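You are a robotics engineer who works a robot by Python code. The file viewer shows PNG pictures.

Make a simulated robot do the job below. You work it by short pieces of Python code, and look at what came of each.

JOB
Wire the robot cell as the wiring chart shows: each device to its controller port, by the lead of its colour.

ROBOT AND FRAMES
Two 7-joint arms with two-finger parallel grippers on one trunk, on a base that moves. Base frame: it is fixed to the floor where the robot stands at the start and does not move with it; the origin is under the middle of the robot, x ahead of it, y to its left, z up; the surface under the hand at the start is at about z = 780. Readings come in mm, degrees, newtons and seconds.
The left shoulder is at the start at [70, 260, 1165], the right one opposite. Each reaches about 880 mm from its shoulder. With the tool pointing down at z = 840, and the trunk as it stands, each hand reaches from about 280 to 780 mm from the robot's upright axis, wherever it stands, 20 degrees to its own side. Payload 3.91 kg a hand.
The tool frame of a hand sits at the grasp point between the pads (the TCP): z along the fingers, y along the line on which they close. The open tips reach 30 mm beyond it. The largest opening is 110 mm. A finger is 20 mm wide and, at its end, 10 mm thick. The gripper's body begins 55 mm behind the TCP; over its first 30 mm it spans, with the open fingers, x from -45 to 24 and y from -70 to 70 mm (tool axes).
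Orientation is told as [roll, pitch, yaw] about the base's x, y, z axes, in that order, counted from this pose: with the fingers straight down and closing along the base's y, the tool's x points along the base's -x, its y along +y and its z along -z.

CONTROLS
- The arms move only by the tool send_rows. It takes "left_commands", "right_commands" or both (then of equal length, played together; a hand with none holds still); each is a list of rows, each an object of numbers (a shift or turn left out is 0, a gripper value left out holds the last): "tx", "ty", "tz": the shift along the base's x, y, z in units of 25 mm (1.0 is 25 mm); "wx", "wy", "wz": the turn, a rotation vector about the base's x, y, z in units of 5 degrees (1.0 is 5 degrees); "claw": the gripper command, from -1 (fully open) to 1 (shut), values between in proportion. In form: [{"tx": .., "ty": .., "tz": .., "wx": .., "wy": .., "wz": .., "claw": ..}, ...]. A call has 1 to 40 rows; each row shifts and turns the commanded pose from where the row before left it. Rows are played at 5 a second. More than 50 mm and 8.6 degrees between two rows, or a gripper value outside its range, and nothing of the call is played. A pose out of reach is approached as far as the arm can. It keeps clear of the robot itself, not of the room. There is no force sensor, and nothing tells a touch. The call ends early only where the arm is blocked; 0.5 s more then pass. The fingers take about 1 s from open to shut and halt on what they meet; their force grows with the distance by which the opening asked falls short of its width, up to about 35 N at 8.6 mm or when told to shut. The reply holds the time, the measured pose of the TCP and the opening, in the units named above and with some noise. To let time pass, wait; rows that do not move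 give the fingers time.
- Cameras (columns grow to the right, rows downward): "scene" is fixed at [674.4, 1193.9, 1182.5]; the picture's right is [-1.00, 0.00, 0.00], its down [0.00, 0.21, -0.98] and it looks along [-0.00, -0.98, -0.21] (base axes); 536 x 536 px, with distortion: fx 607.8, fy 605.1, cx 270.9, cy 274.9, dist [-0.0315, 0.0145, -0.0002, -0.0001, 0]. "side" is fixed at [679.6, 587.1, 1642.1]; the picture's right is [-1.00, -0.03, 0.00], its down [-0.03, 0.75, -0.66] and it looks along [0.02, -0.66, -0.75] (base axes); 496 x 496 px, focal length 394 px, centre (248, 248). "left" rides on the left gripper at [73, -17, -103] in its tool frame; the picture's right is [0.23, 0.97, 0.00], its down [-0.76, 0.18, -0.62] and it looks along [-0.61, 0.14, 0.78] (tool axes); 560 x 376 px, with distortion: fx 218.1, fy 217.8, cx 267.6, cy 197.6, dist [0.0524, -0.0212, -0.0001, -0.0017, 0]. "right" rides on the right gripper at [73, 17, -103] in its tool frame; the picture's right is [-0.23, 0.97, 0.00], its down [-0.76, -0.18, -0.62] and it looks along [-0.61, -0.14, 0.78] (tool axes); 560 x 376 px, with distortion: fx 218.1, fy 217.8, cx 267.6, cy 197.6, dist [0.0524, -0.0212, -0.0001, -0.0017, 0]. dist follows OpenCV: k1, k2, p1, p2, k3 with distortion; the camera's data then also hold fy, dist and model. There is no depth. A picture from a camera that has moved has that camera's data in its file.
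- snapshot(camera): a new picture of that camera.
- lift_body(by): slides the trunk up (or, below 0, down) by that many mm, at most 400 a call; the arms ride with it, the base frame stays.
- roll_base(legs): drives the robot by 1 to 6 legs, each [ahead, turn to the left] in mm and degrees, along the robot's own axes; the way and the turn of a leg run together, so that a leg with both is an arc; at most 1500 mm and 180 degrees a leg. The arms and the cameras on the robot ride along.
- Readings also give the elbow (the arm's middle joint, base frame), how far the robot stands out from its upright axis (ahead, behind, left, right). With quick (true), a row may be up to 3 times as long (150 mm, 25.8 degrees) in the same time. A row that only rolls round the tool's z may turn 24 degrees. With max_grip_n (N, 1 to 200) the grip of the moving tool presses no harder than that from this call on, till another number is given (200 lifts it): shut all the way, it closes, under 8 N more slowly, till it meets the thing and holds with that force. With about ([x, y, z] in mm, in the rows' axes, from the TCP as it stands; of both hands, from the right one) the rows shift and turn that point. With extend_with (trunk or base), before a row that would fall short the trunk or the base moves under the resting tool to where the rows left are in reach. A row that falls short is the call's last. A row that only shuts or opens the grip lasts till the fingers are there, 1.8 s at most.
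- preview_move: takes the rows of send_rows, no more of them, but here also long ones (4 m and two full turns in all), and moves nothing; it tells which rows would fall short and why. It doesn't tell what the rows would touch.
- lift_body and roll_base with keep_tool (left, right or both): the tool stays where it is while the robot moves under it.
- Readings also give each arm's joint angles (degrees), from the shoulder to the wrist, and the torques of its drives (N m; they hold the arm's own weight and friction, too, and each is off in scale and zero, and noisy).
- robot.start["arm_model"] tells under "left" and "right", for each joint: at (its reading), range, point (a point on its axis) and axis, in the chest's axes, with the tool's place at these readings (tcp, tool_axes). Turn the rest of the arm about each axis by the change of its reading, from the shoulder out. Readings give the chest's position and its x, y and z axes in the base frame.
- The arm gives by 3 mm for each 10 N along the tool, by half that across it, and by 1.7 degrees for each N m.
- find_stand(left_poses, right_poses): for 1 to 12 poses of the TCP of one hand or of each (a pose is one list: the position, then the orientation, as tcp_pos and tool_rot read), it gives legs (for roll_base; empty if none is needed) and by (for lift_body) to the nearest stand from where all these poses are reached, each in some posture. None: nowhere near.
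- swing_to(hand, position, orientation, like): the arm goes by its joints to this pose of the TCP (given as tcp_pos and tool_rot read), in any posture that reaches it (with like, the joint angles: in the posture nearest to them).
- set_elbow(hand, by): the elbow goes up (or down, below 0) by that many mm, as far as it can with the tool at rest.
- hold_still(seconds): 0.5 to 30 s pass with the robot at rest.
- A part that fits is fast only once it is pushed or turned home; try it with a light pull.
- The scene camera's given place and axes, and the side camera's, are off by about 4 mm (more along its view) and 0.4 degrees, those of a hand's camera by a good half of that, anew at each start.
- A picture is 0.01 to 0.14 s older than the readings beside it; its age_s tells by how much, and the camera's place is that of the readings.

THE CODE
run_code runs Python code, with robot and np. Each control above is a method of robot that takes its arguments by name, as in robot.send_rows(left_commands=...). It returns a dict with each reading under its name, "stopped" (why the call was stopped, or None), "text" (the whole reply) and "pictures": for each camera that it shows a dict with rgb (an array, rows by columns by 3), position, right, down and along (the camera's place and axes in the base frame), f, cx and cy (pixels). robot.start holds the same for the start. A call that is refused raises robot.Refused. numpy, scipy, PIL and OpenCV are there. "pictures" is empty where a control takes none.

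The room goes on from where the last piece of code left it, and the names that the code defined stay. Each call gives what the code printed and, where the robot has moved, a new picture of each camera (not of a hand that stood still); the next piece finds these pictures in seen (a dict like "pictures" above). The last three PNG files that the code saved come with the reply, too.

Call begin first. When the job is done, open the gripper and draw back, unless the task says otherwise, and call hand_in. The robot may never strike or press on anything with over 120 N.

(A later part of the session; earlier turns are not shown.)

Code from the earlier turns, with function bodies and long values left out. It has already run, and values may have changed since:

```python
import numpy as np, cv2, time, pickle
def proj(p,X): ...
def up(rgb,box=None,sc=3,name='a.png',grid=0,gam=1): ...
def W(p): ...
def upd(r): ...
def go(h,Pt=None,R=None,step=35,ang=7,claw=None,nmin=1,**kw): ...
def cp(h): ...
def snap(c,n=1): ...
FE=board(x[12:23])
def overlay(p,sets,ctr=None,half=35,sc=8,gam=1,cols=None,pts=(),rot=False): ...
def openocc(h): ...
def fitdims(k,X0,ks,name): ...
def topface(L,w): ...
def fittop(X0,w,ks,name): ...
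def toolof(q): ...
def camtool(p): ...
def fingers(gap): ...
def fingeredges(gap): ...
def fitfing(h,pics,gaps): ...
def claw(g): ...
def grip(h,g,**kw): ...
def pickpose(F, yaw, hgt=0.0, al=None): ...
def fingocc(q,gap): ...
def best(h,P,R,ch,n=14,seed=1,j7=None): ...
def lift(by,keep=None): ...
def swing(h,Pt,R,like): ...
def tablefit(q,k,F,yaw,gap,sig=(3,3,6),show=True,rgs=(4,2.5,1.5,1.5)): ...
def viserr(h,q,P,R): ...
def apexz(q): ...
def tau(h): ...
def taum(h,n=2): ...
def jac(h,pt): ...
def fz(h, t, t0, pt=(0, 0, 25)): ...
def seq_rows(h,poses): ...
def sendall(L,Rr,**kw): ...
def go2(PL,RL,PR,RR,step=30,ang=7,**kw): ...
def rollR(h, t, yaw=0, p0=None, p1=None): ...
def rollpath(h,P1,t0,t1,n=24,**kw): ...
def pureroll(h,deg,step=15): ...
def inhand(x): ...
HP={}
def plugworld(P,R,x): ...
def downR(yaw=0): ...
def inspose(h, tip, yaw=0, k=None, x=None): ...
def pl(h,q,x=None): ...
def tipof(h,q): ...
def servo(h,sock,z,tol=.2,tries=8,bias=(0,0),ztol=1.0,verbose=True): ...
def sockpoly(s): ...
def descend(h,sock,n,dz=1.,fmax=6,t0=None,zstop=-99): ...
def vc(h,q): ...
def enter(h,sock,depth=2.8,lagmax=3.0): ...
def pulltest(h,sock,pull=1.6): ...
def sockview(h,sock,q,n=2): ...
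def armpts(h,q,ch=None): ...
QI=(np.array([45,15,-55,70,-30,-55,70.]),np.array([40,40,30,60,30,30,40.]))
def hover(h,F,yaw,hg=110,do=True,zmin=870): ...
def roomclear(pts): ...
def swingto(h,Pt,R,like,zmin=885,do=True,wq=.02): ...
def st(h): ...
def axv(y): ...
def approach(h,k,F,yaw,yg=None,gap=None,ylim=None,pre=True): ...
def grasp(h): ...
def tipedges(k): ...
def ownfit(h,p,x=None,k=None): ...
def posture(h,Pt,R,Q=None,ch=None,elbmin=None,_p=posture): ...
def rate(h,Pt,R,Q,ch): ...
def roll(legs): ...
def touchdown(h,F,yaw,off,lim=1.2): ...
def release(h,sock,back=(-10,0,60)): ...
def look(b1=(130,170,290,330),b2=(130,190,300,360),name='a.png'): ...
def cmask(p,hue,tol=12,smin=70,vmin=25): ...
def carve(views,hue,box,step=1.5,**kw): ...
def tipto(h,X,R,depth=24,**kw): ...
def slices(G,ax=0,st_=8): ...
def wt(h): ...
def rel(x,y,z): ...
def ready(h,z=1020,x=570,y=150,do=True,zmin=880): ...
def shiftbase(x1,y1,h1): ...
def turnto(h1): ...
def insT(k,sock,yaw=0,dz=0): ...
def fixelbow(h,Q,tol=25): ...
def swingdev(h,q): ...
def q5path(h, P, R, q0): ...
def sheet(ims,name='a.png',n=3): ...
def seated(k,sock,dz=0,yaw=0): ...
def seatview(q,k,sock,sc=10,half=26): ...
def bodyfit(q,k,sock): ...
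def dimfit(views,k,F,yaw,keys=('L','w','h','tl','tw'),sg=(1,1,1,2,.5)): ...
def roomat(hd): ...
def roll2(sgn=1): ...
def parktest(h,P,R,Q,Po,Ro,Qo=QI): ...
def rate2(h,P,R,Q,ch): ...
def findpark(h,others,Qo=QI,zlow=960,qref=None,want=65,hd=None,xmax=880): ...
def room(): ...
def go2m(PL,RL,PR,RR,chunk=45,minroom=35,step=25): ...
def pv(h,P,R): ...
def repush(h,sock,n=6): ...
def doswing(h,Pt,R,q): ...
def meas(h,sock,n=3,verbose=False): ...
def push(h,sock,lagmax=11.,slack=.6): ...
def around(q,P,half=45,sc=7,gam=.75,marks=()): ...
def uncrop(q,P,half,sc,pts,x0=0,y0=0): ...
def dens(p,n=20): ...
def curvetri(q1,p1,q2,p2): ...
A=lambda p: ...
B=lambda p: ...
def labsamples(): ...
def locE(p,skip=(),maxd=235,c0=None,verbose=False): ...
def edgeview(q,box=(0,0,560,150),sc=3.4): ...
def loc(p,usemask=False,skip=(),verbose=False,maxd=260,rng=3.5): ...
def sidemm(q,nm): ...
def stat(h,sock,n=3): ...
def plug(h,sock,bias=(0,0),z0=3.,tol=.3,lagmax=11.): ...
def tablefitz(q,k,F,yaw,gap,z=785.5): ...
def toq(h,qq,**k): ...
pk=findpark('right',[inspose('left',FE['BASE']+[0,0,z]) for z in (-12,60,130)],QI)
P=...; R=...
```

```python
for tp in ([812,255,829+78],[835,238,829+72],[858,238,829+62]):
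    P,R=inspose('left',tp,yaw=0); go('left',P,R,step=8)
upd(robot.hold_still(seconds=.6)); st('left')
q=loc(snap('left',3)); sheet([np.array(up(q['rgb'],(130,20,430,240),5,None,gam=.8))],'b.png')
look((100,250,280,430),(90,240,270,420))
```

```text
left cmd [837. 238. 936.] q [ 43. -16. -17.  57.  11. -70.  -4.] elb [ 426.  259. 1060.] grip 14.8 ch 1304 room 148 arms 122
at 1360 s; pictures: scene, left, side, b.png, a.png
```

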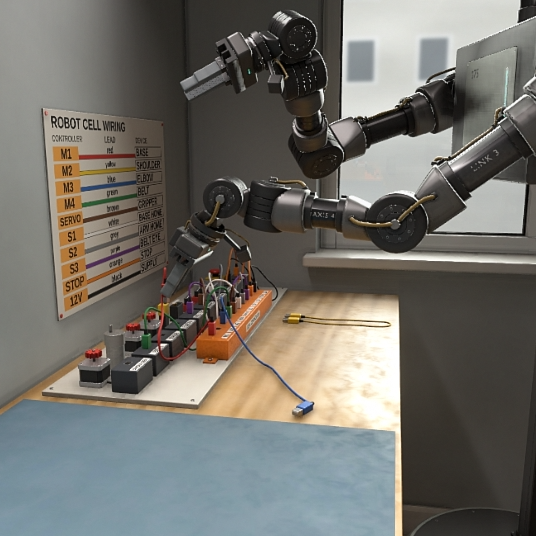

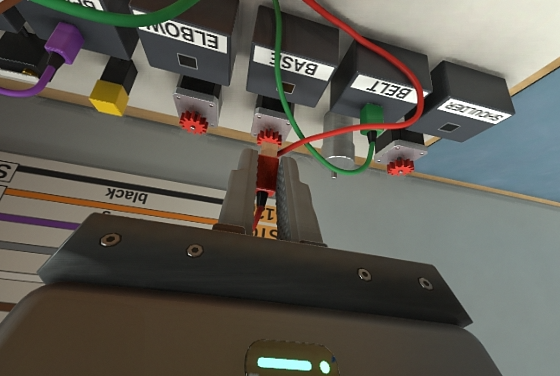

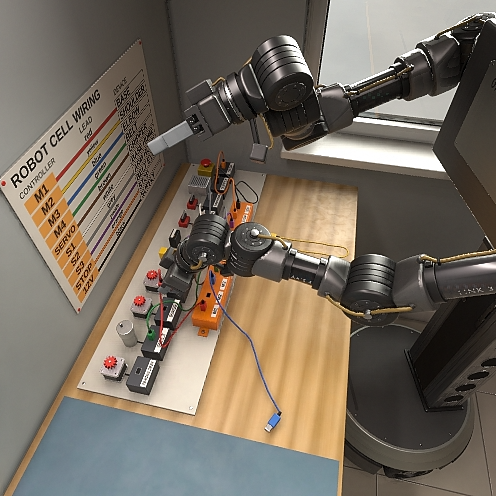

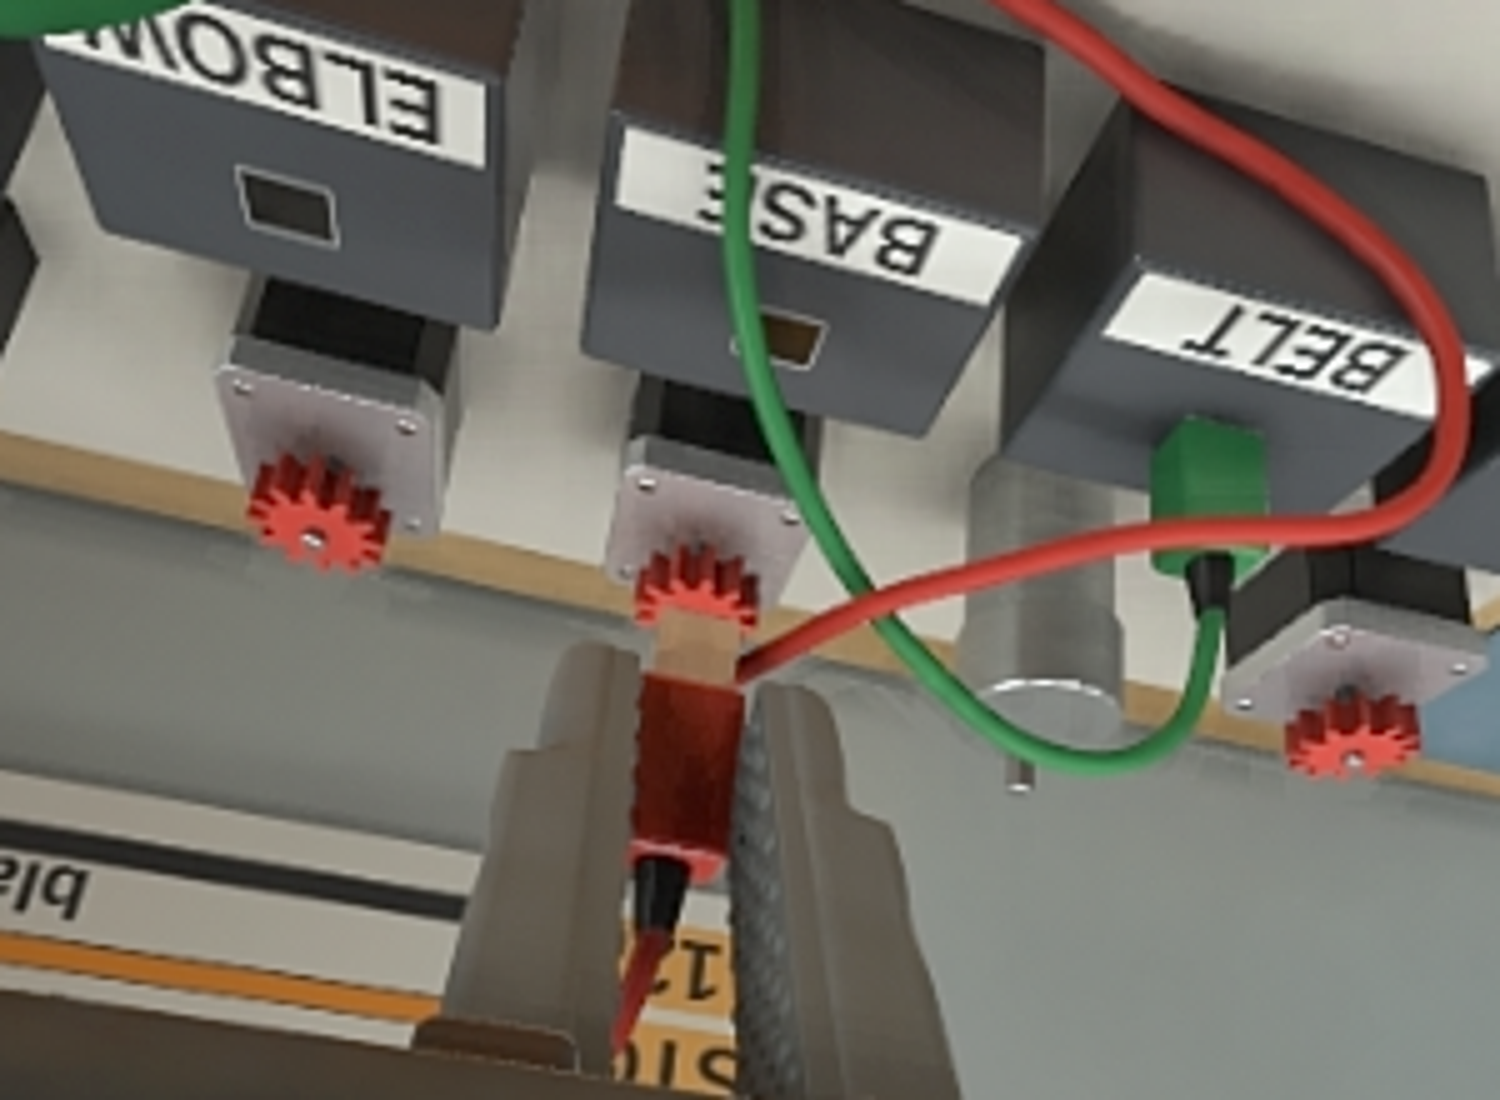

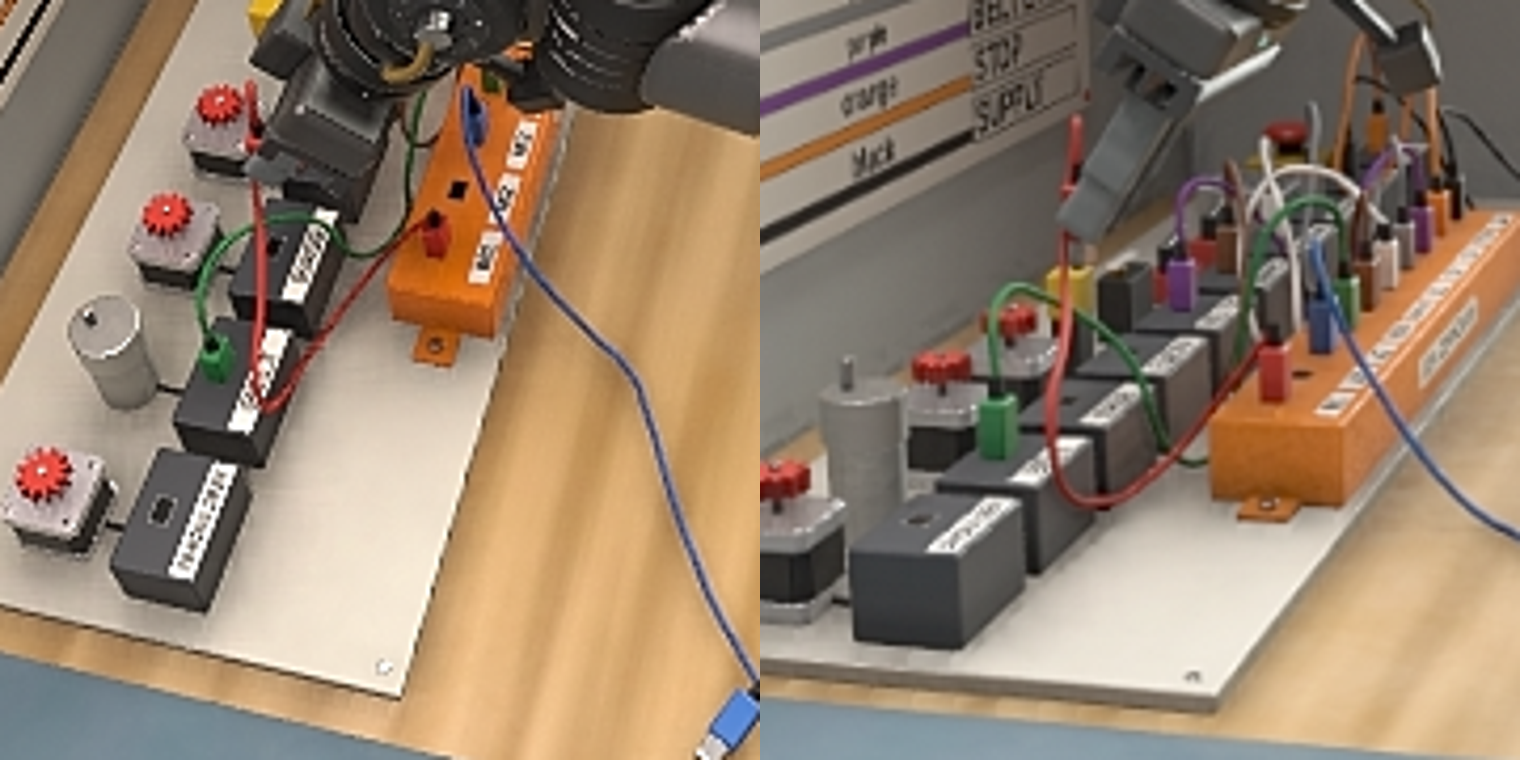

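```python
ims=[]
for z in (42,24):
    d,q=servo('left','BASE',z,tol=1.5,ztol=3,tries=2,bias=(0,-2)); ims.append(np.array(up(q['rgb'],(190,70,370,230),5,None,gam=.75)))
x,r,im=ownfit('left',q); print(x,r,HP['left']['x'],q['ng'])
sheet(ims+[im],n=2,name='b.png')
look((120,270,220,370),(120,265,220,365))
```

```text
servo [-6.13 -8.05 61.56] [0.41 0.36 0.15] 5
 servo [-0.06 -1.55 42.95] [ 0.06 -0.1   0.18] 4
 servo [-0.05 -1.56 42.94] [ 0.07 -0.1   0.19] 4
 servo [ 0.35 -2.42 23.38] [0.06 0.03 0.2 ] 4
[12.79  3.35 -0.15  0.    0.    0.  ] [-0.31  0.42  0.04 -0.04] [13.36  3.35 -0.4   0.    0.    0.  ] 4
at 1362 s; pictures: scene, left, side, b.png, a.png
```

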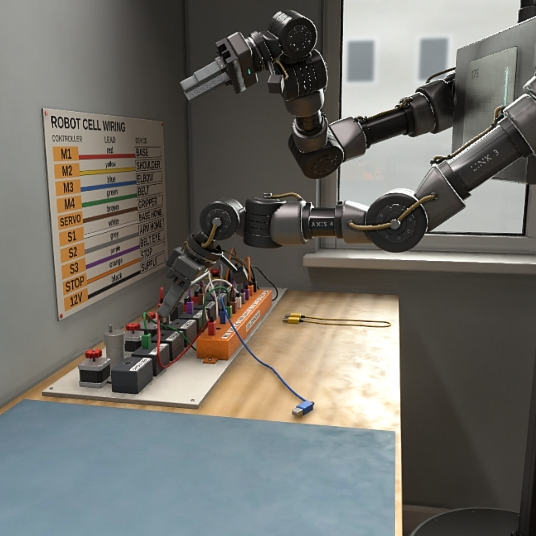

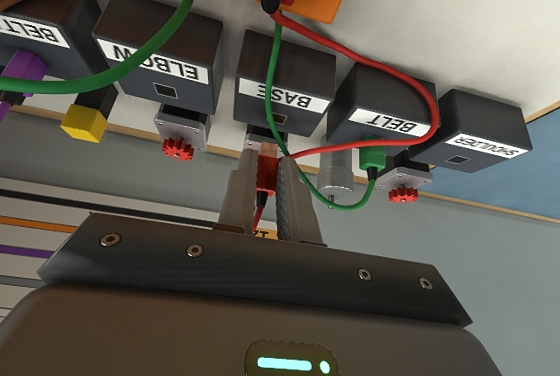

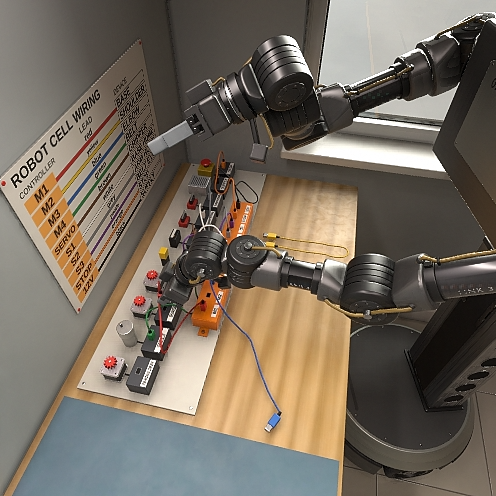

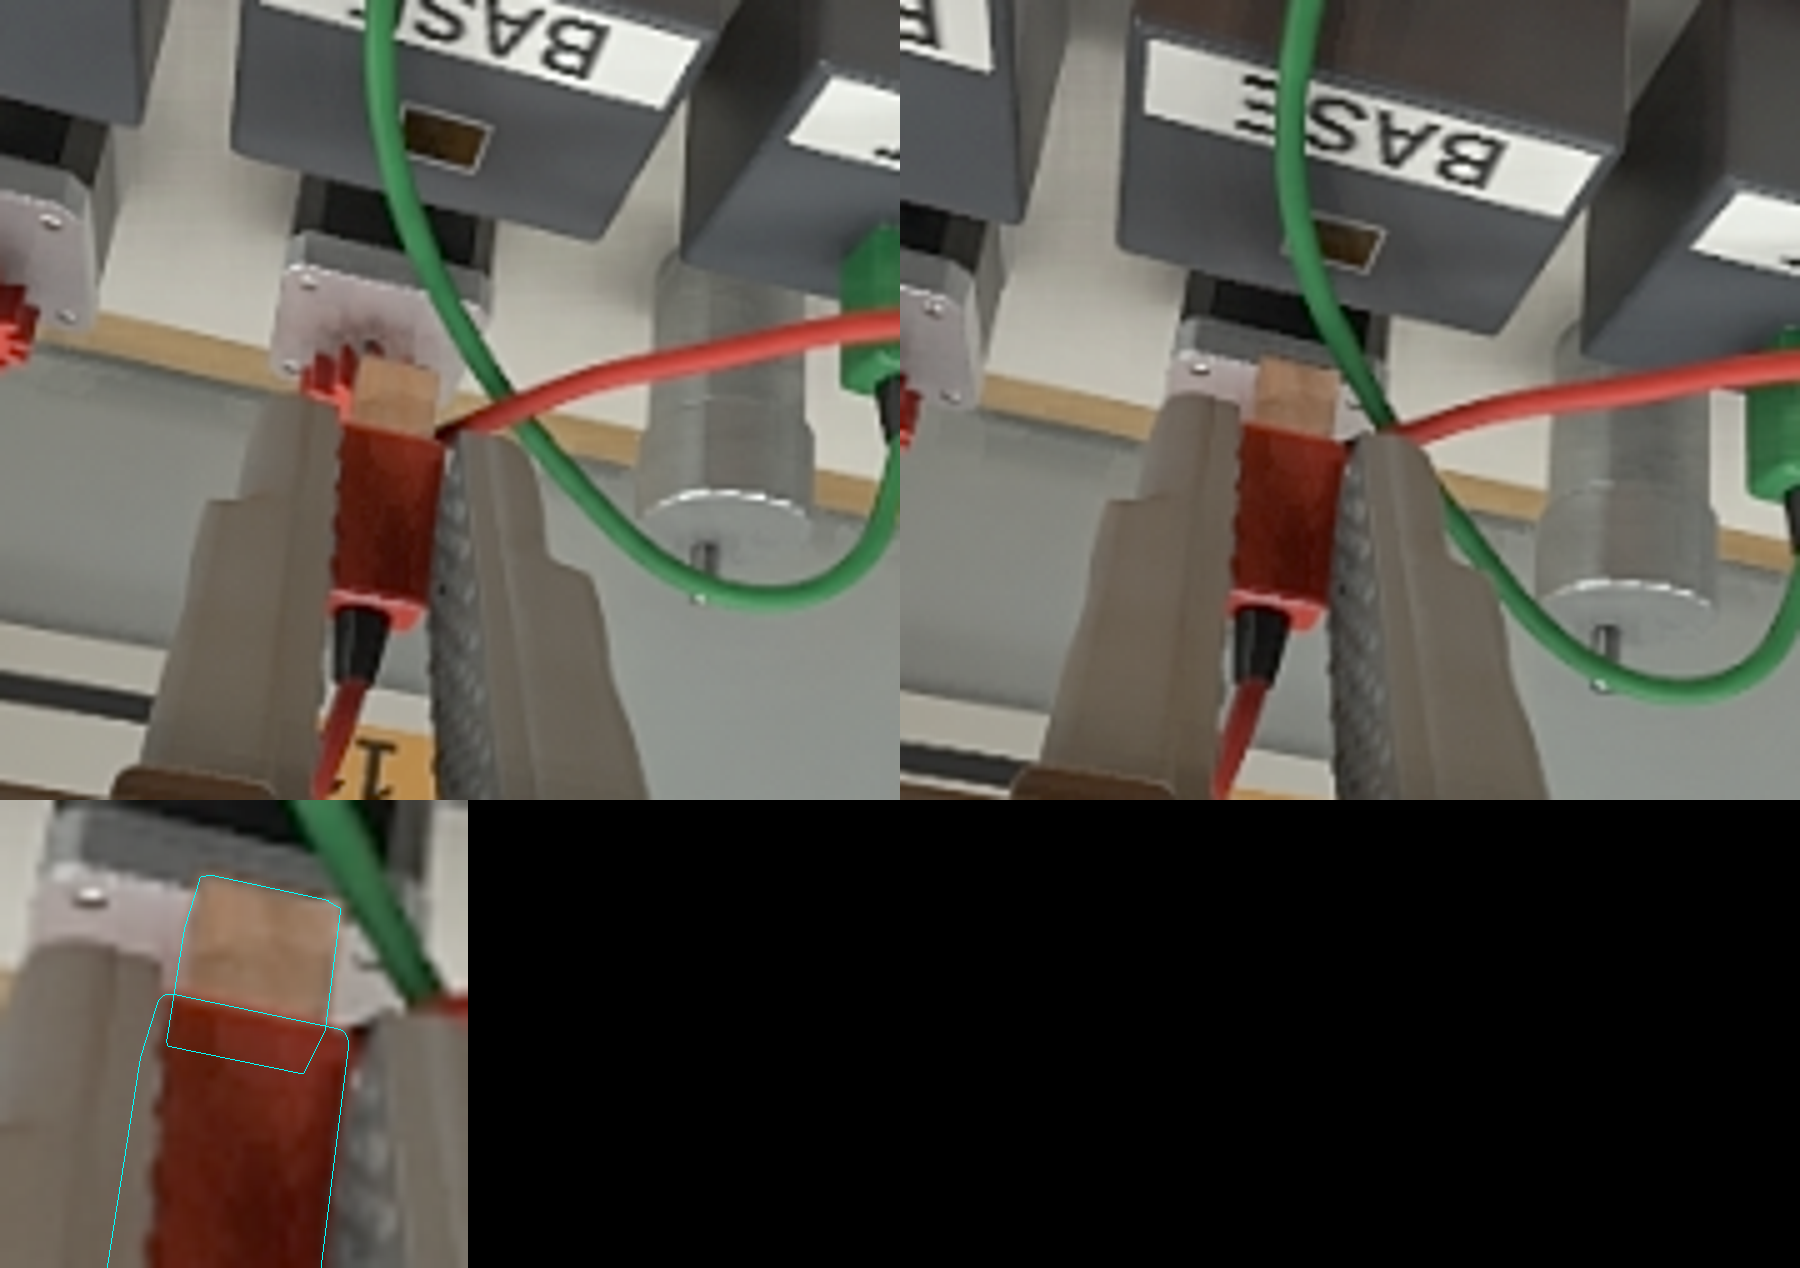

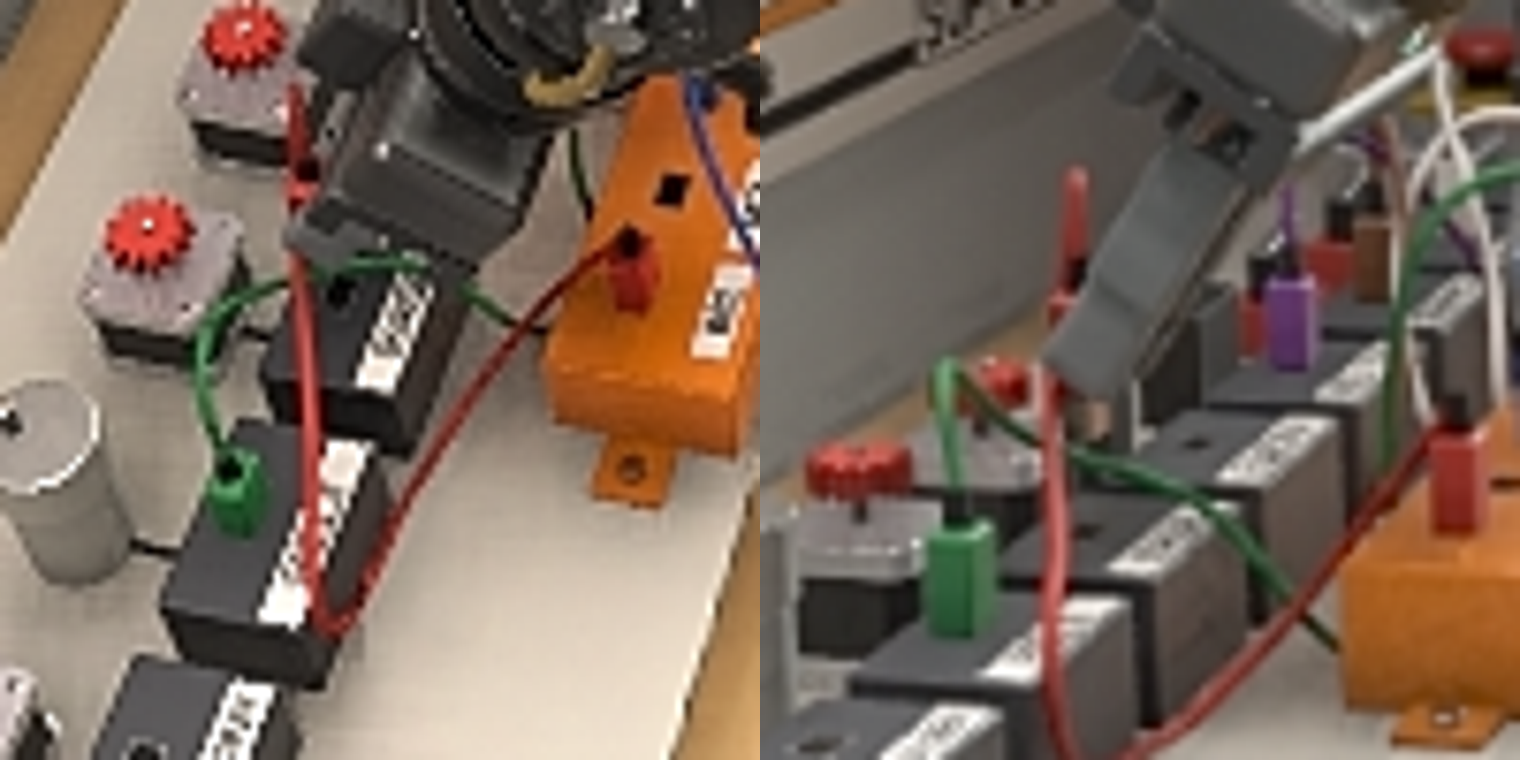

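```python
qs=snap('side',6); qc=snap('scene',6); ql=loc(snap('left',4))
def shifted(p,X,uv):
    q=dict(p); d=np.array(uv)-proj(p,W(X)); q['cx']=p['cx']+d[0]; q['cy']=p['cy']+d[1]; return q
print(proj(qs,W(FE['BASE'])),proj(qc,W(FE['BASE'])),proj(ql,W(FE['BASE'])))
sheet([np.array(up(qs['rgb'],(140,285,200,345),13,None,grid=10,gam=.7)),np.array(up(qc['rgb'],(135,295,195,355),13,None,grid=10,gam=.7)),np.array(up(ql['rgb'],(240,70,360,220),5.2,None,grid=10,gam=.7))],n=2)
```

```text
[167.67 307.87] [157.8  334.97] [275.95 117.9 ]
at 1362 s; pictures: a.png
```

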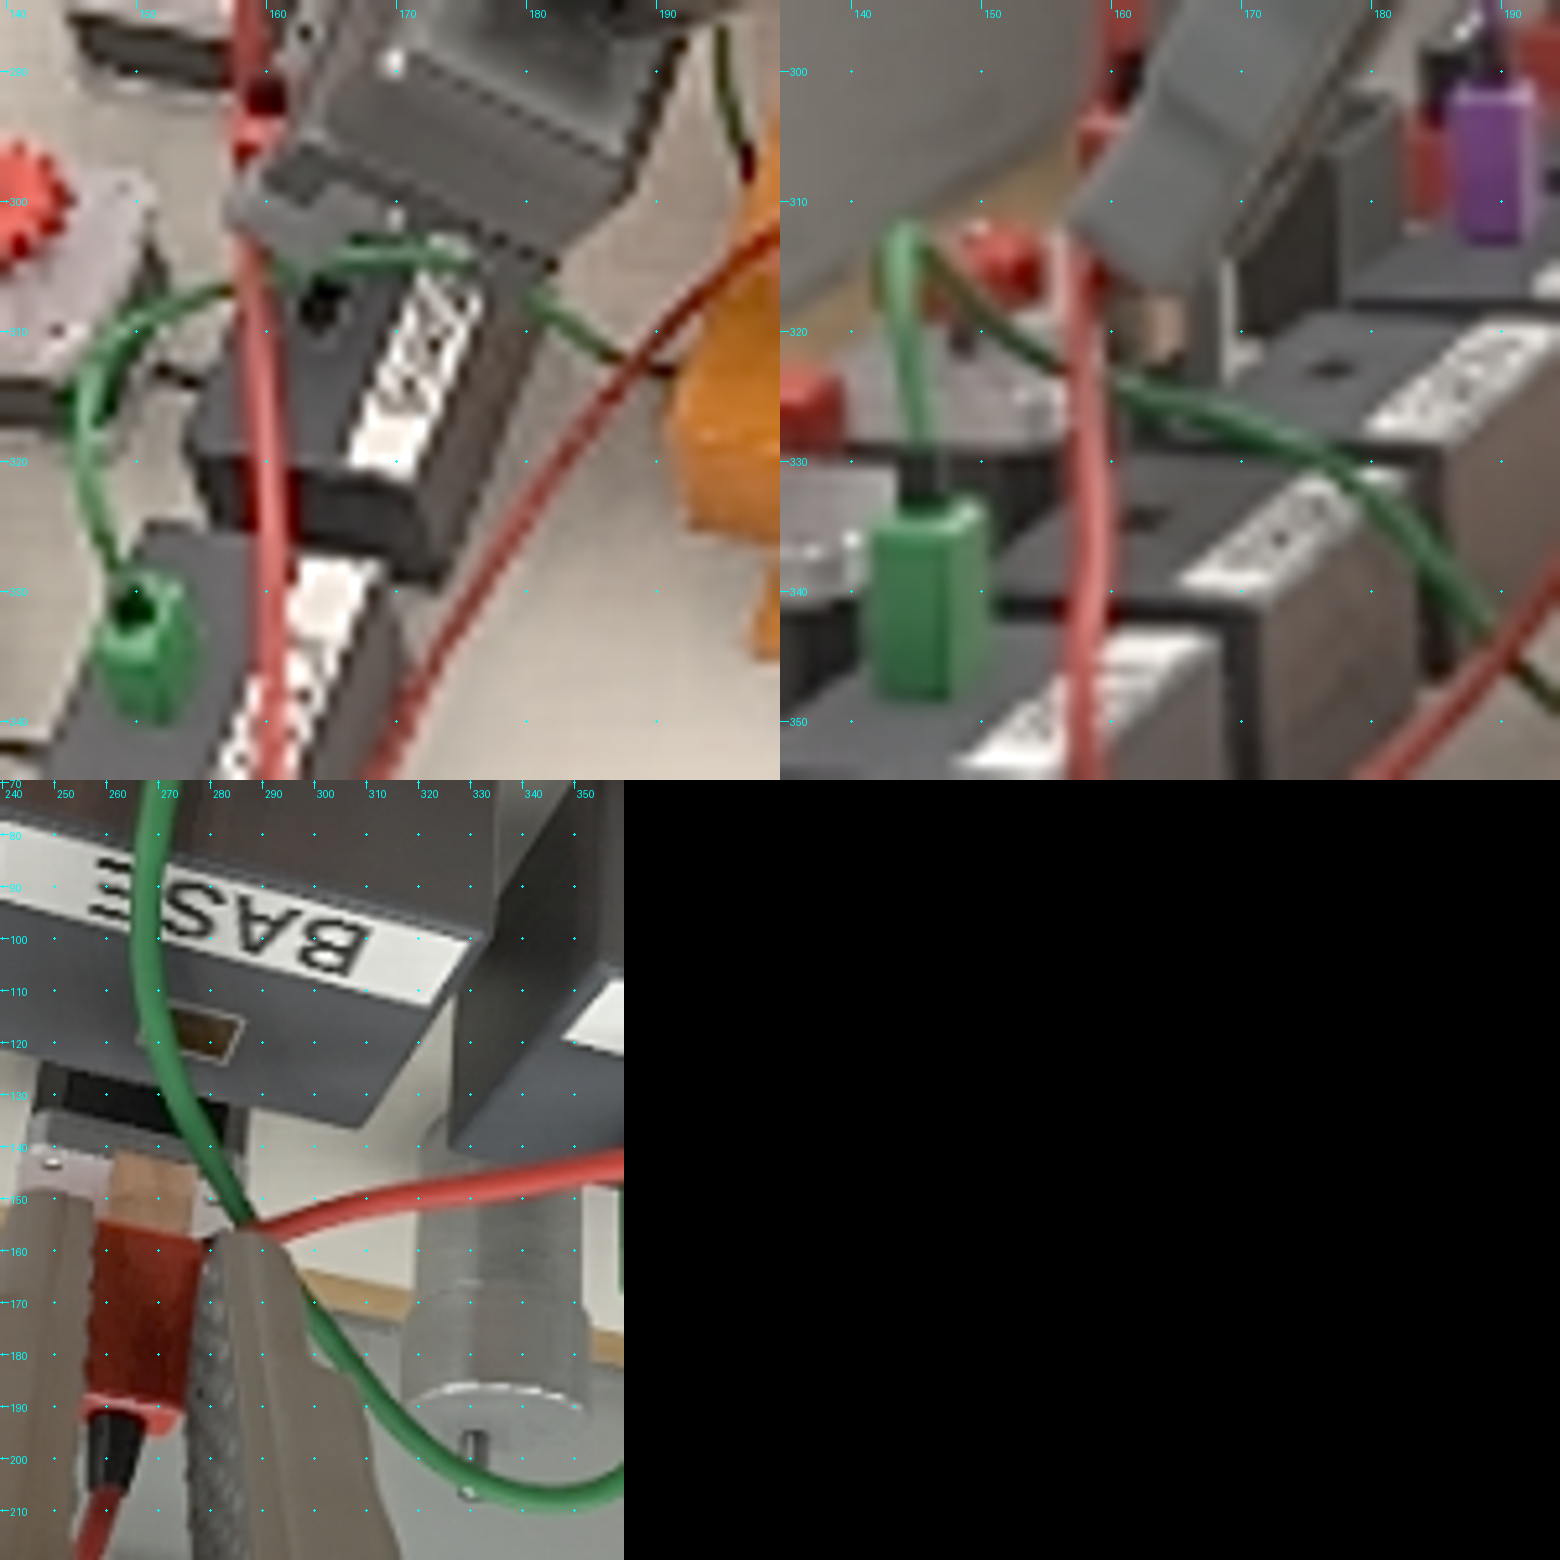

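```python
qc2=shifted(qc,FE['BASE'],(162.7,334.3)); qs2=shifted(qs,FE['BASE'],(164.2,308))
gl=[(269,70),(268,80),(267.5,100),(269,115),(274,132),(281,146),(287,156),(298,172),(310,190),(325,202),(345,207)]
print('green'); curvetri(qc2,np.array([(146,315),(150,319),(155,322),(162,324.5),(168,326.5),(175,329),(181,333)],float),ql,gl)
print('green side'); curvetri(qs2,np.array([(147,313),(151,309),(156,307),(162,305),(168,304),(174,304)],float),ql,gl)
print('red'); curvetri(ql,np.array([(292,155.5),(305,151.5),(320,148.5),(340,146),(358,143)],float),qs2,[(158,300),(159,305),(160,315),(160.5,325),(160.5,335),(160.5,345),(161,352)])
```

```text
green
   [876. 283. 877.]
   [874. 271. 866.]
   [869. 259. 857.]
   [860. 248. 850.]
   [851. 240. 844.]
   [839. 234. 838.]
   [828. 231. 829.]
green side
   [912. 245. 790.] [873. 296. 884.]
   [890. 254. 830.] [870. 282. 880.]
   [876. 253. 843.] [859. 276. 884.]
   [861. 249. 850.] [846. 272. 890.]
   [850. 240. 844.] [830. 272. 901.]
   [838. 234. 840.] [814. 273. 907.]
red
   [863. 259. 857.]
   [859. 268. 853.]
   [855. 278. 851.]
   [850. 290. 849.]
   [845. 301. 847.]
at 1362 s; pictures: none, as the robot has not moved
```

```python
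for tp,yw in (([858,238,829+65],0),([835,238,829+75],0),([812,255,829+80],0),([790,310,829+75],0),([765,360,829+60],0),([750,390,829+55],0)):
    P,R=inspose('left',tp,yaw=yw); go('left',P,R,step=10)
upd(robot.hold_still(seconds=.6)); st('left')
look((100,250,280,430),(90,240,270,420))
```

```text
left cmd [729. 390. 929.] q [ 28.  -8.   3.  87.   1. -84. -18.] elb [347. 296. 987.] grip 14.8 ch 1304 room 255 arms 186
at 1371 s; pictures: scene, left, side, a.png
```

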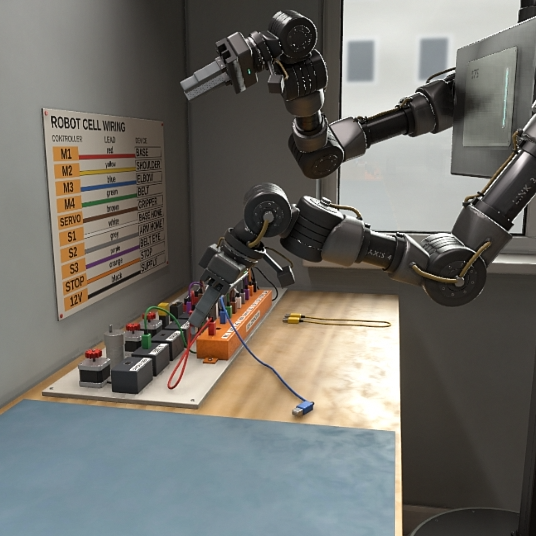

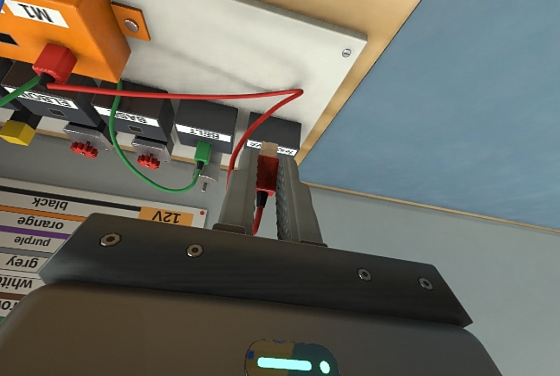

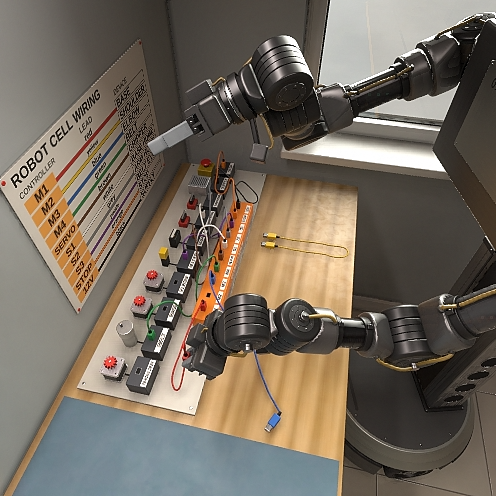

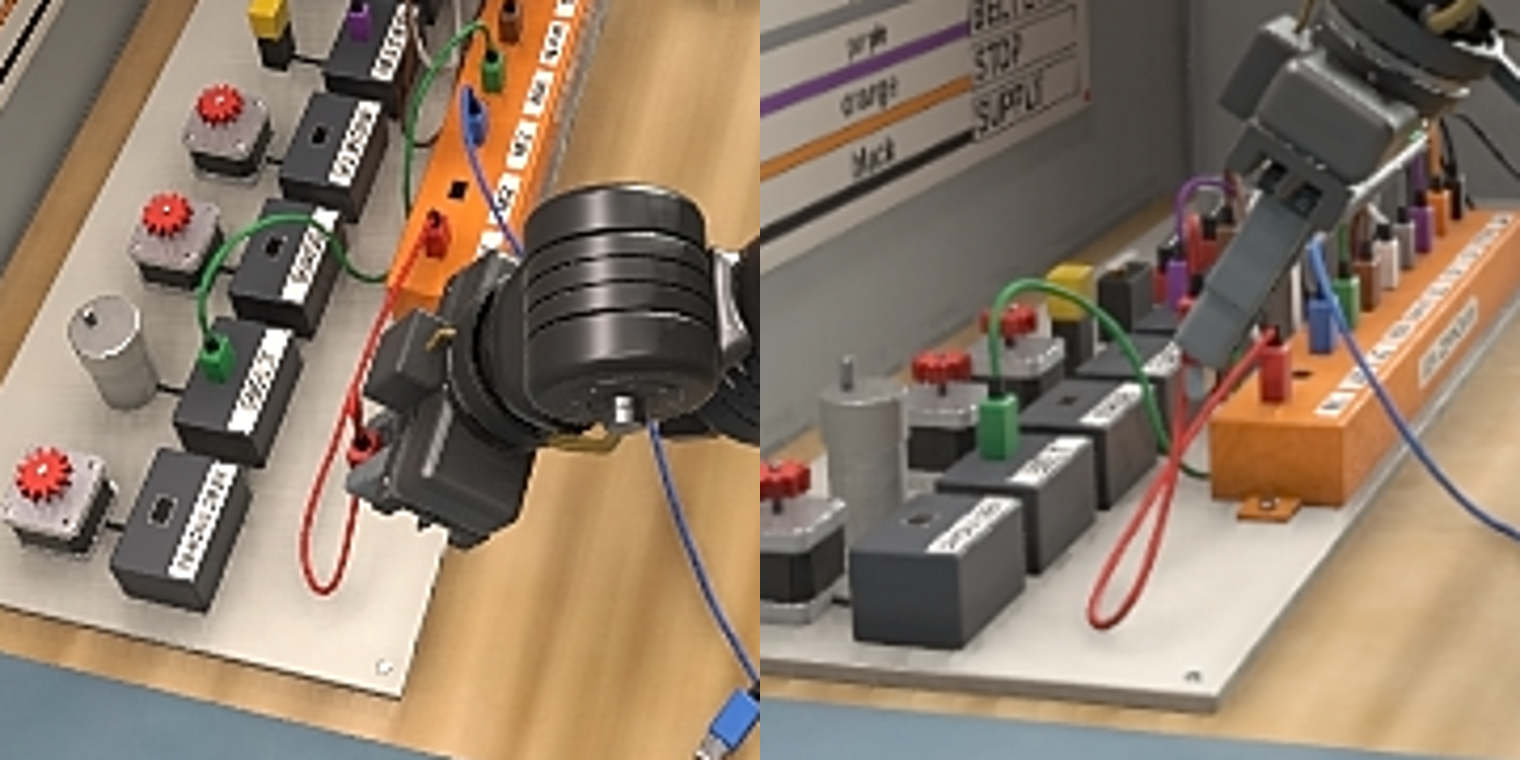

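```python
for tp,yw in (([760,415,829+50],-3),([800,415,829+45],-6),([835,400,829+40],-8)):
    P,R=inspose('left',tp,yaw=yw); go('left',P,R,step=8)
upd(robot.hold_still(seconds=.6)); st('left')
look((100,290,240,430),(90,270,240,420))
```

```text
left cmd [814. 403. 914.] q [ 43.  -9.  10.  58.  -4. -71. -24.] elb [ 417.  319. 1049.] grip 14.8 ch 1304 room 170 arms 211
at 1377 s; pictures: scene, left, side, a.png
```

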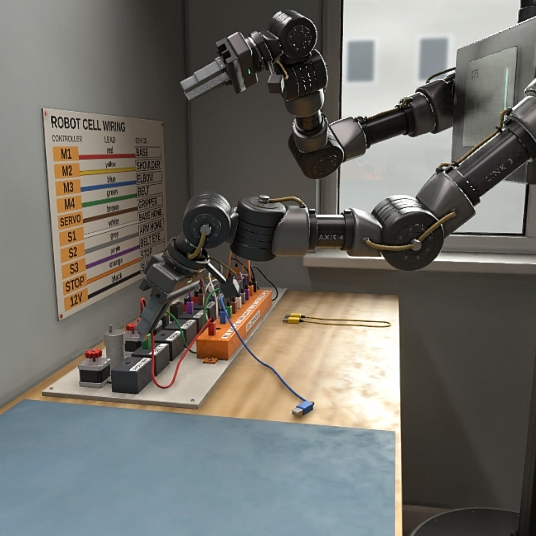

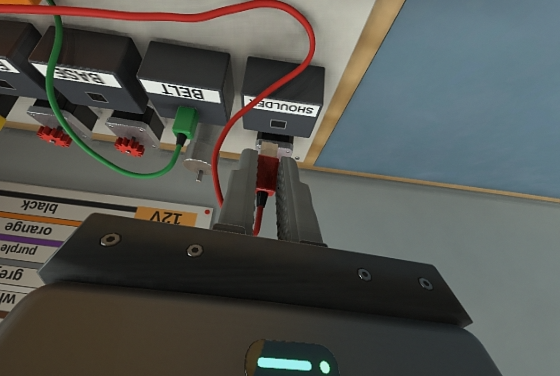

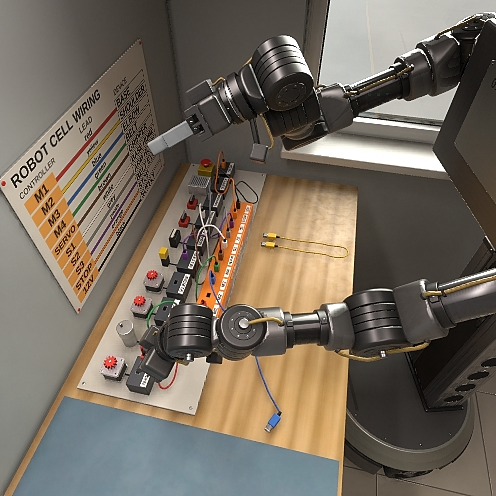

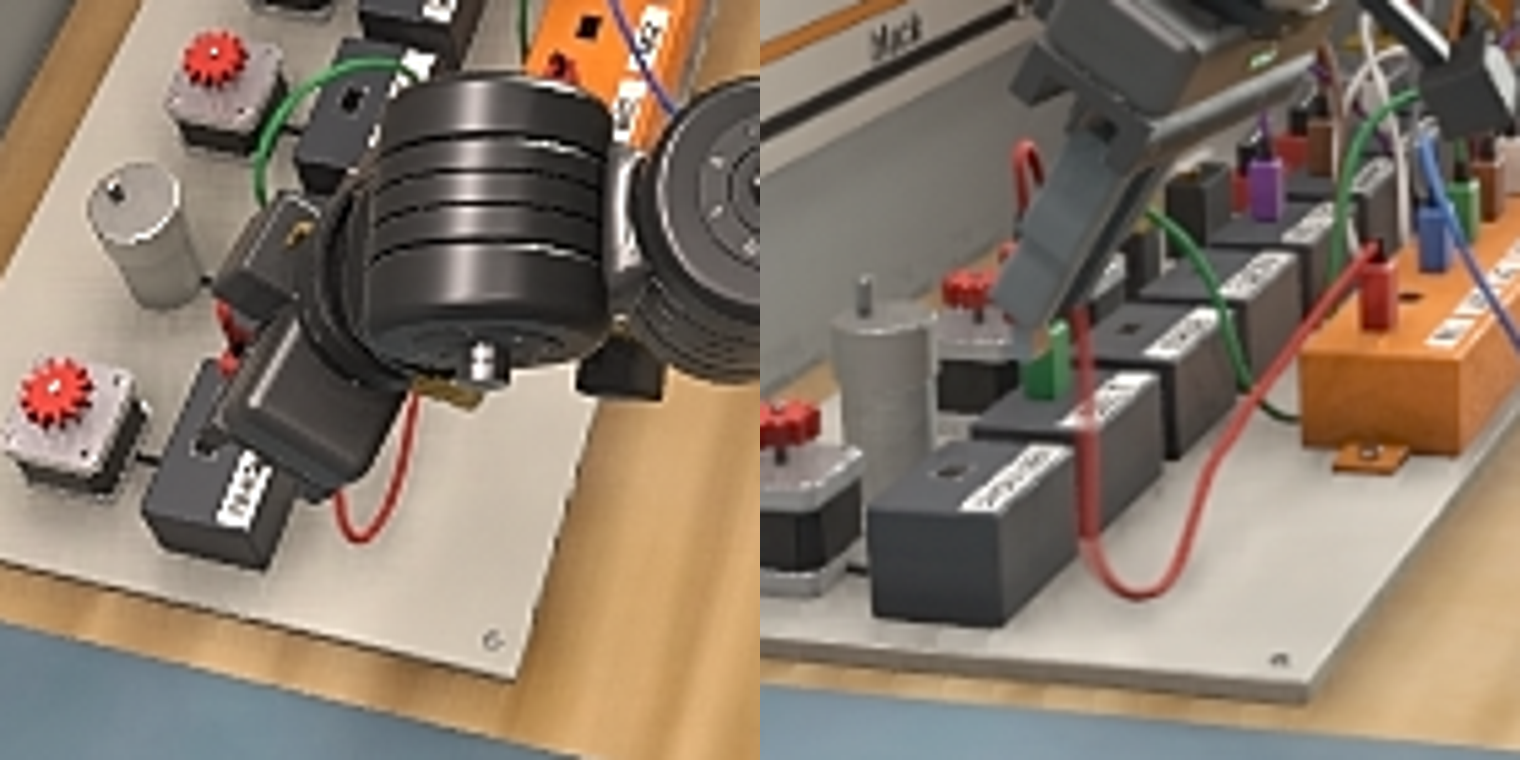

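```python
ims=[]
for tp,yw in (([836,345,829+42],-6),([836,305,829+55],-4)):
    P,R=inspose('left',tp,yaw=yw); go('left',P,R,step=8)
    upd(robot.hold_still(seconds=.5)); ims.append(np.array(up(snap('left',2)['rgb'],(150,0,400,230),3.6,None,gam=.8)))
st('left'); sheet(ims,'b.png')
look((110,260,250,400),(100,250,250,400))
```

```text
left cmd [815. 306. 929.] q [ 39. -13.  -6.  65.   7. -73. -17.] elb [ 408.  277. 1038.] grip 14.8 ch 1304 room 169 arms 145
at 1381 s; pictures: scene, left, side, b.png, a.png
```

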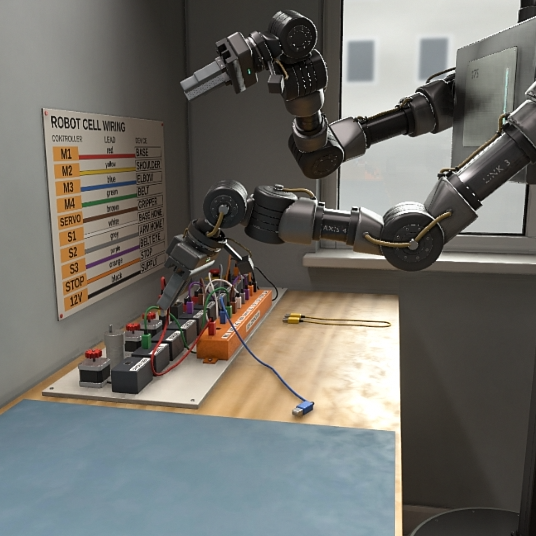

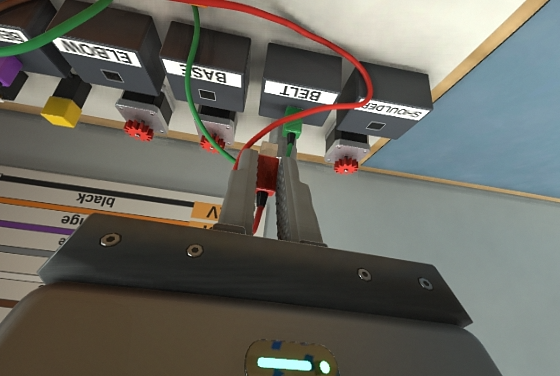

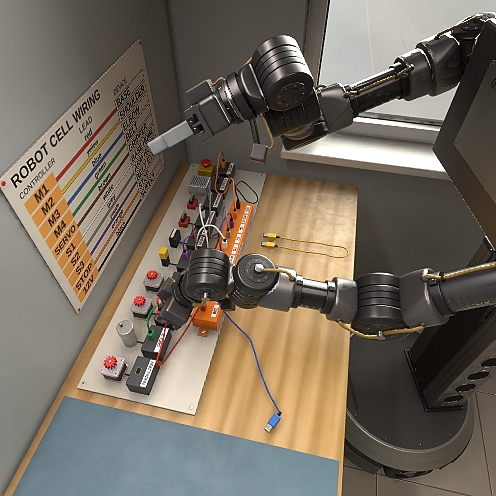

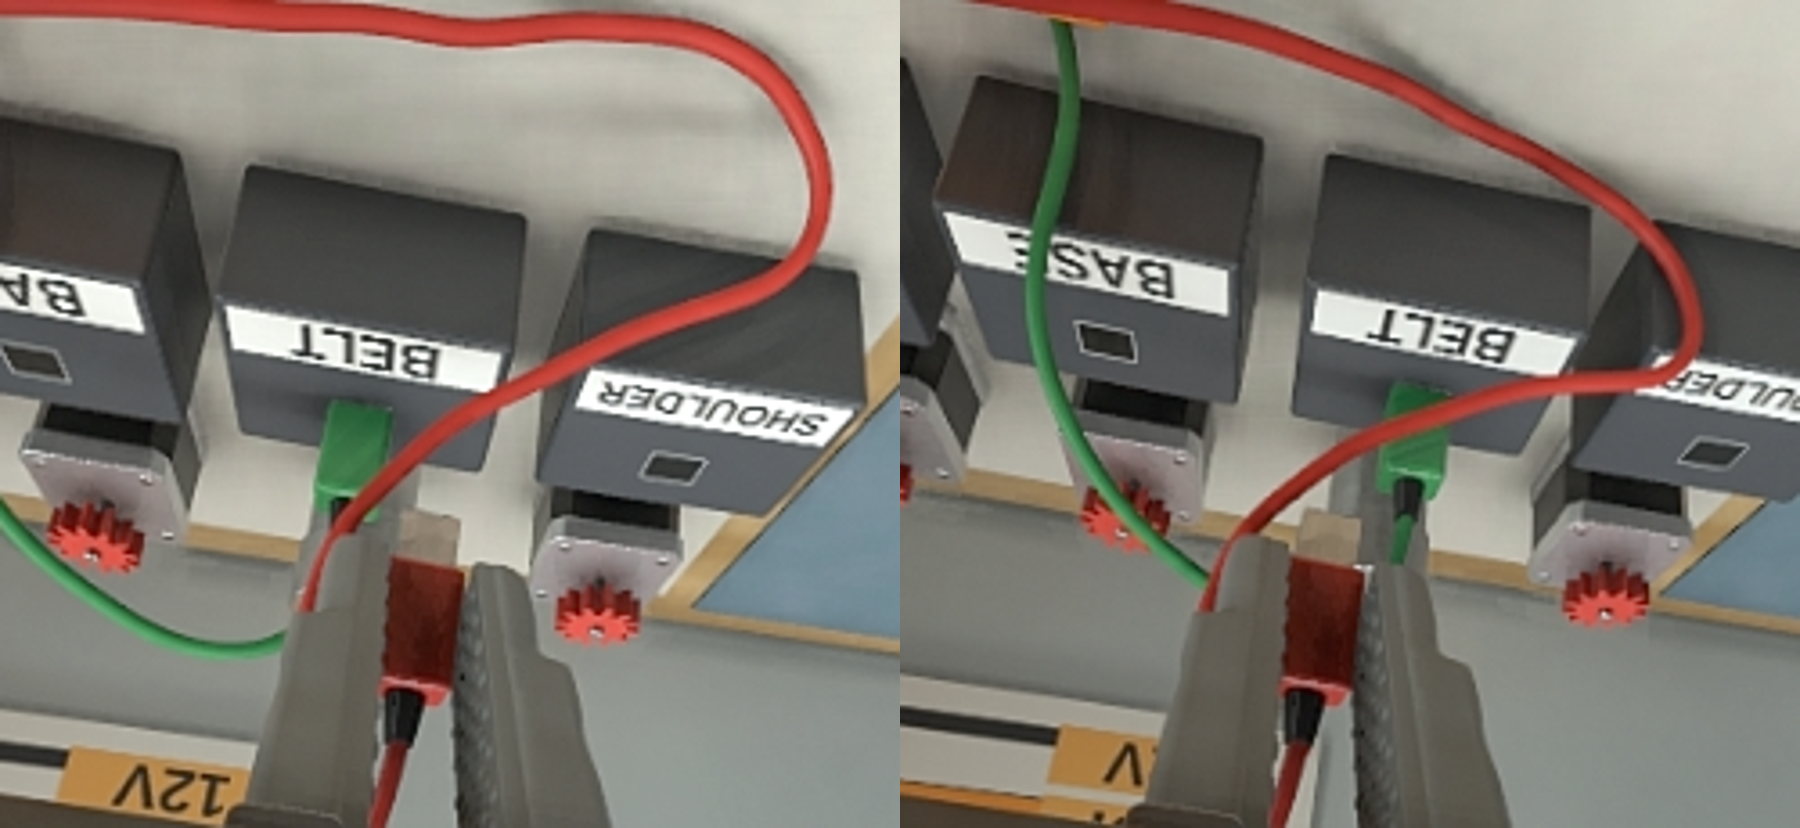

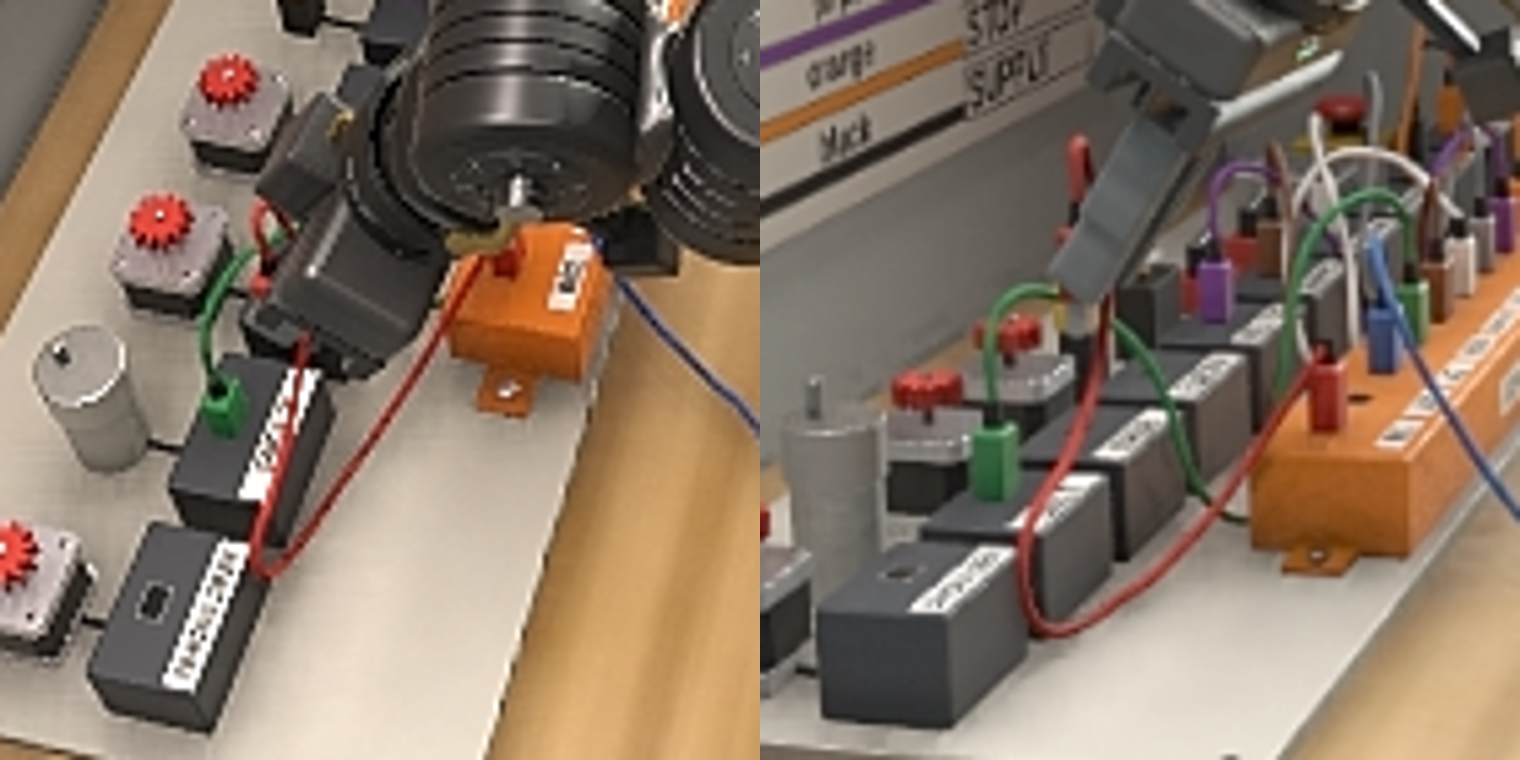

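```python
ims=[]
for tp,yw in (([846,285,829+70],-4),([862,262,829+70],-3),([866,240,829+58],0)):
    P,R=inspose('left',tp,yaw=yw); go('left',P,R,step=6)
    upd(robot.hold_still(seconds=.5)); ims.append(np.array(up(snap('left',2)['rgb'],(190,30,370,230),3.5,None,gam=.8)))
st('left'); sheet(ims,'b.png')
look((120,265,220,365),(120,265,220,365))
```

```text
left cmd [845. 240. 932.] q [ 45. -17. -15.  53.  12. -67.  -6.] elb [ 434.  253. 1070.] grip 14.8 ch 1304 room 139 arms 122
at 1387 s; pictures: scene, left, side, b.png, a.png
```

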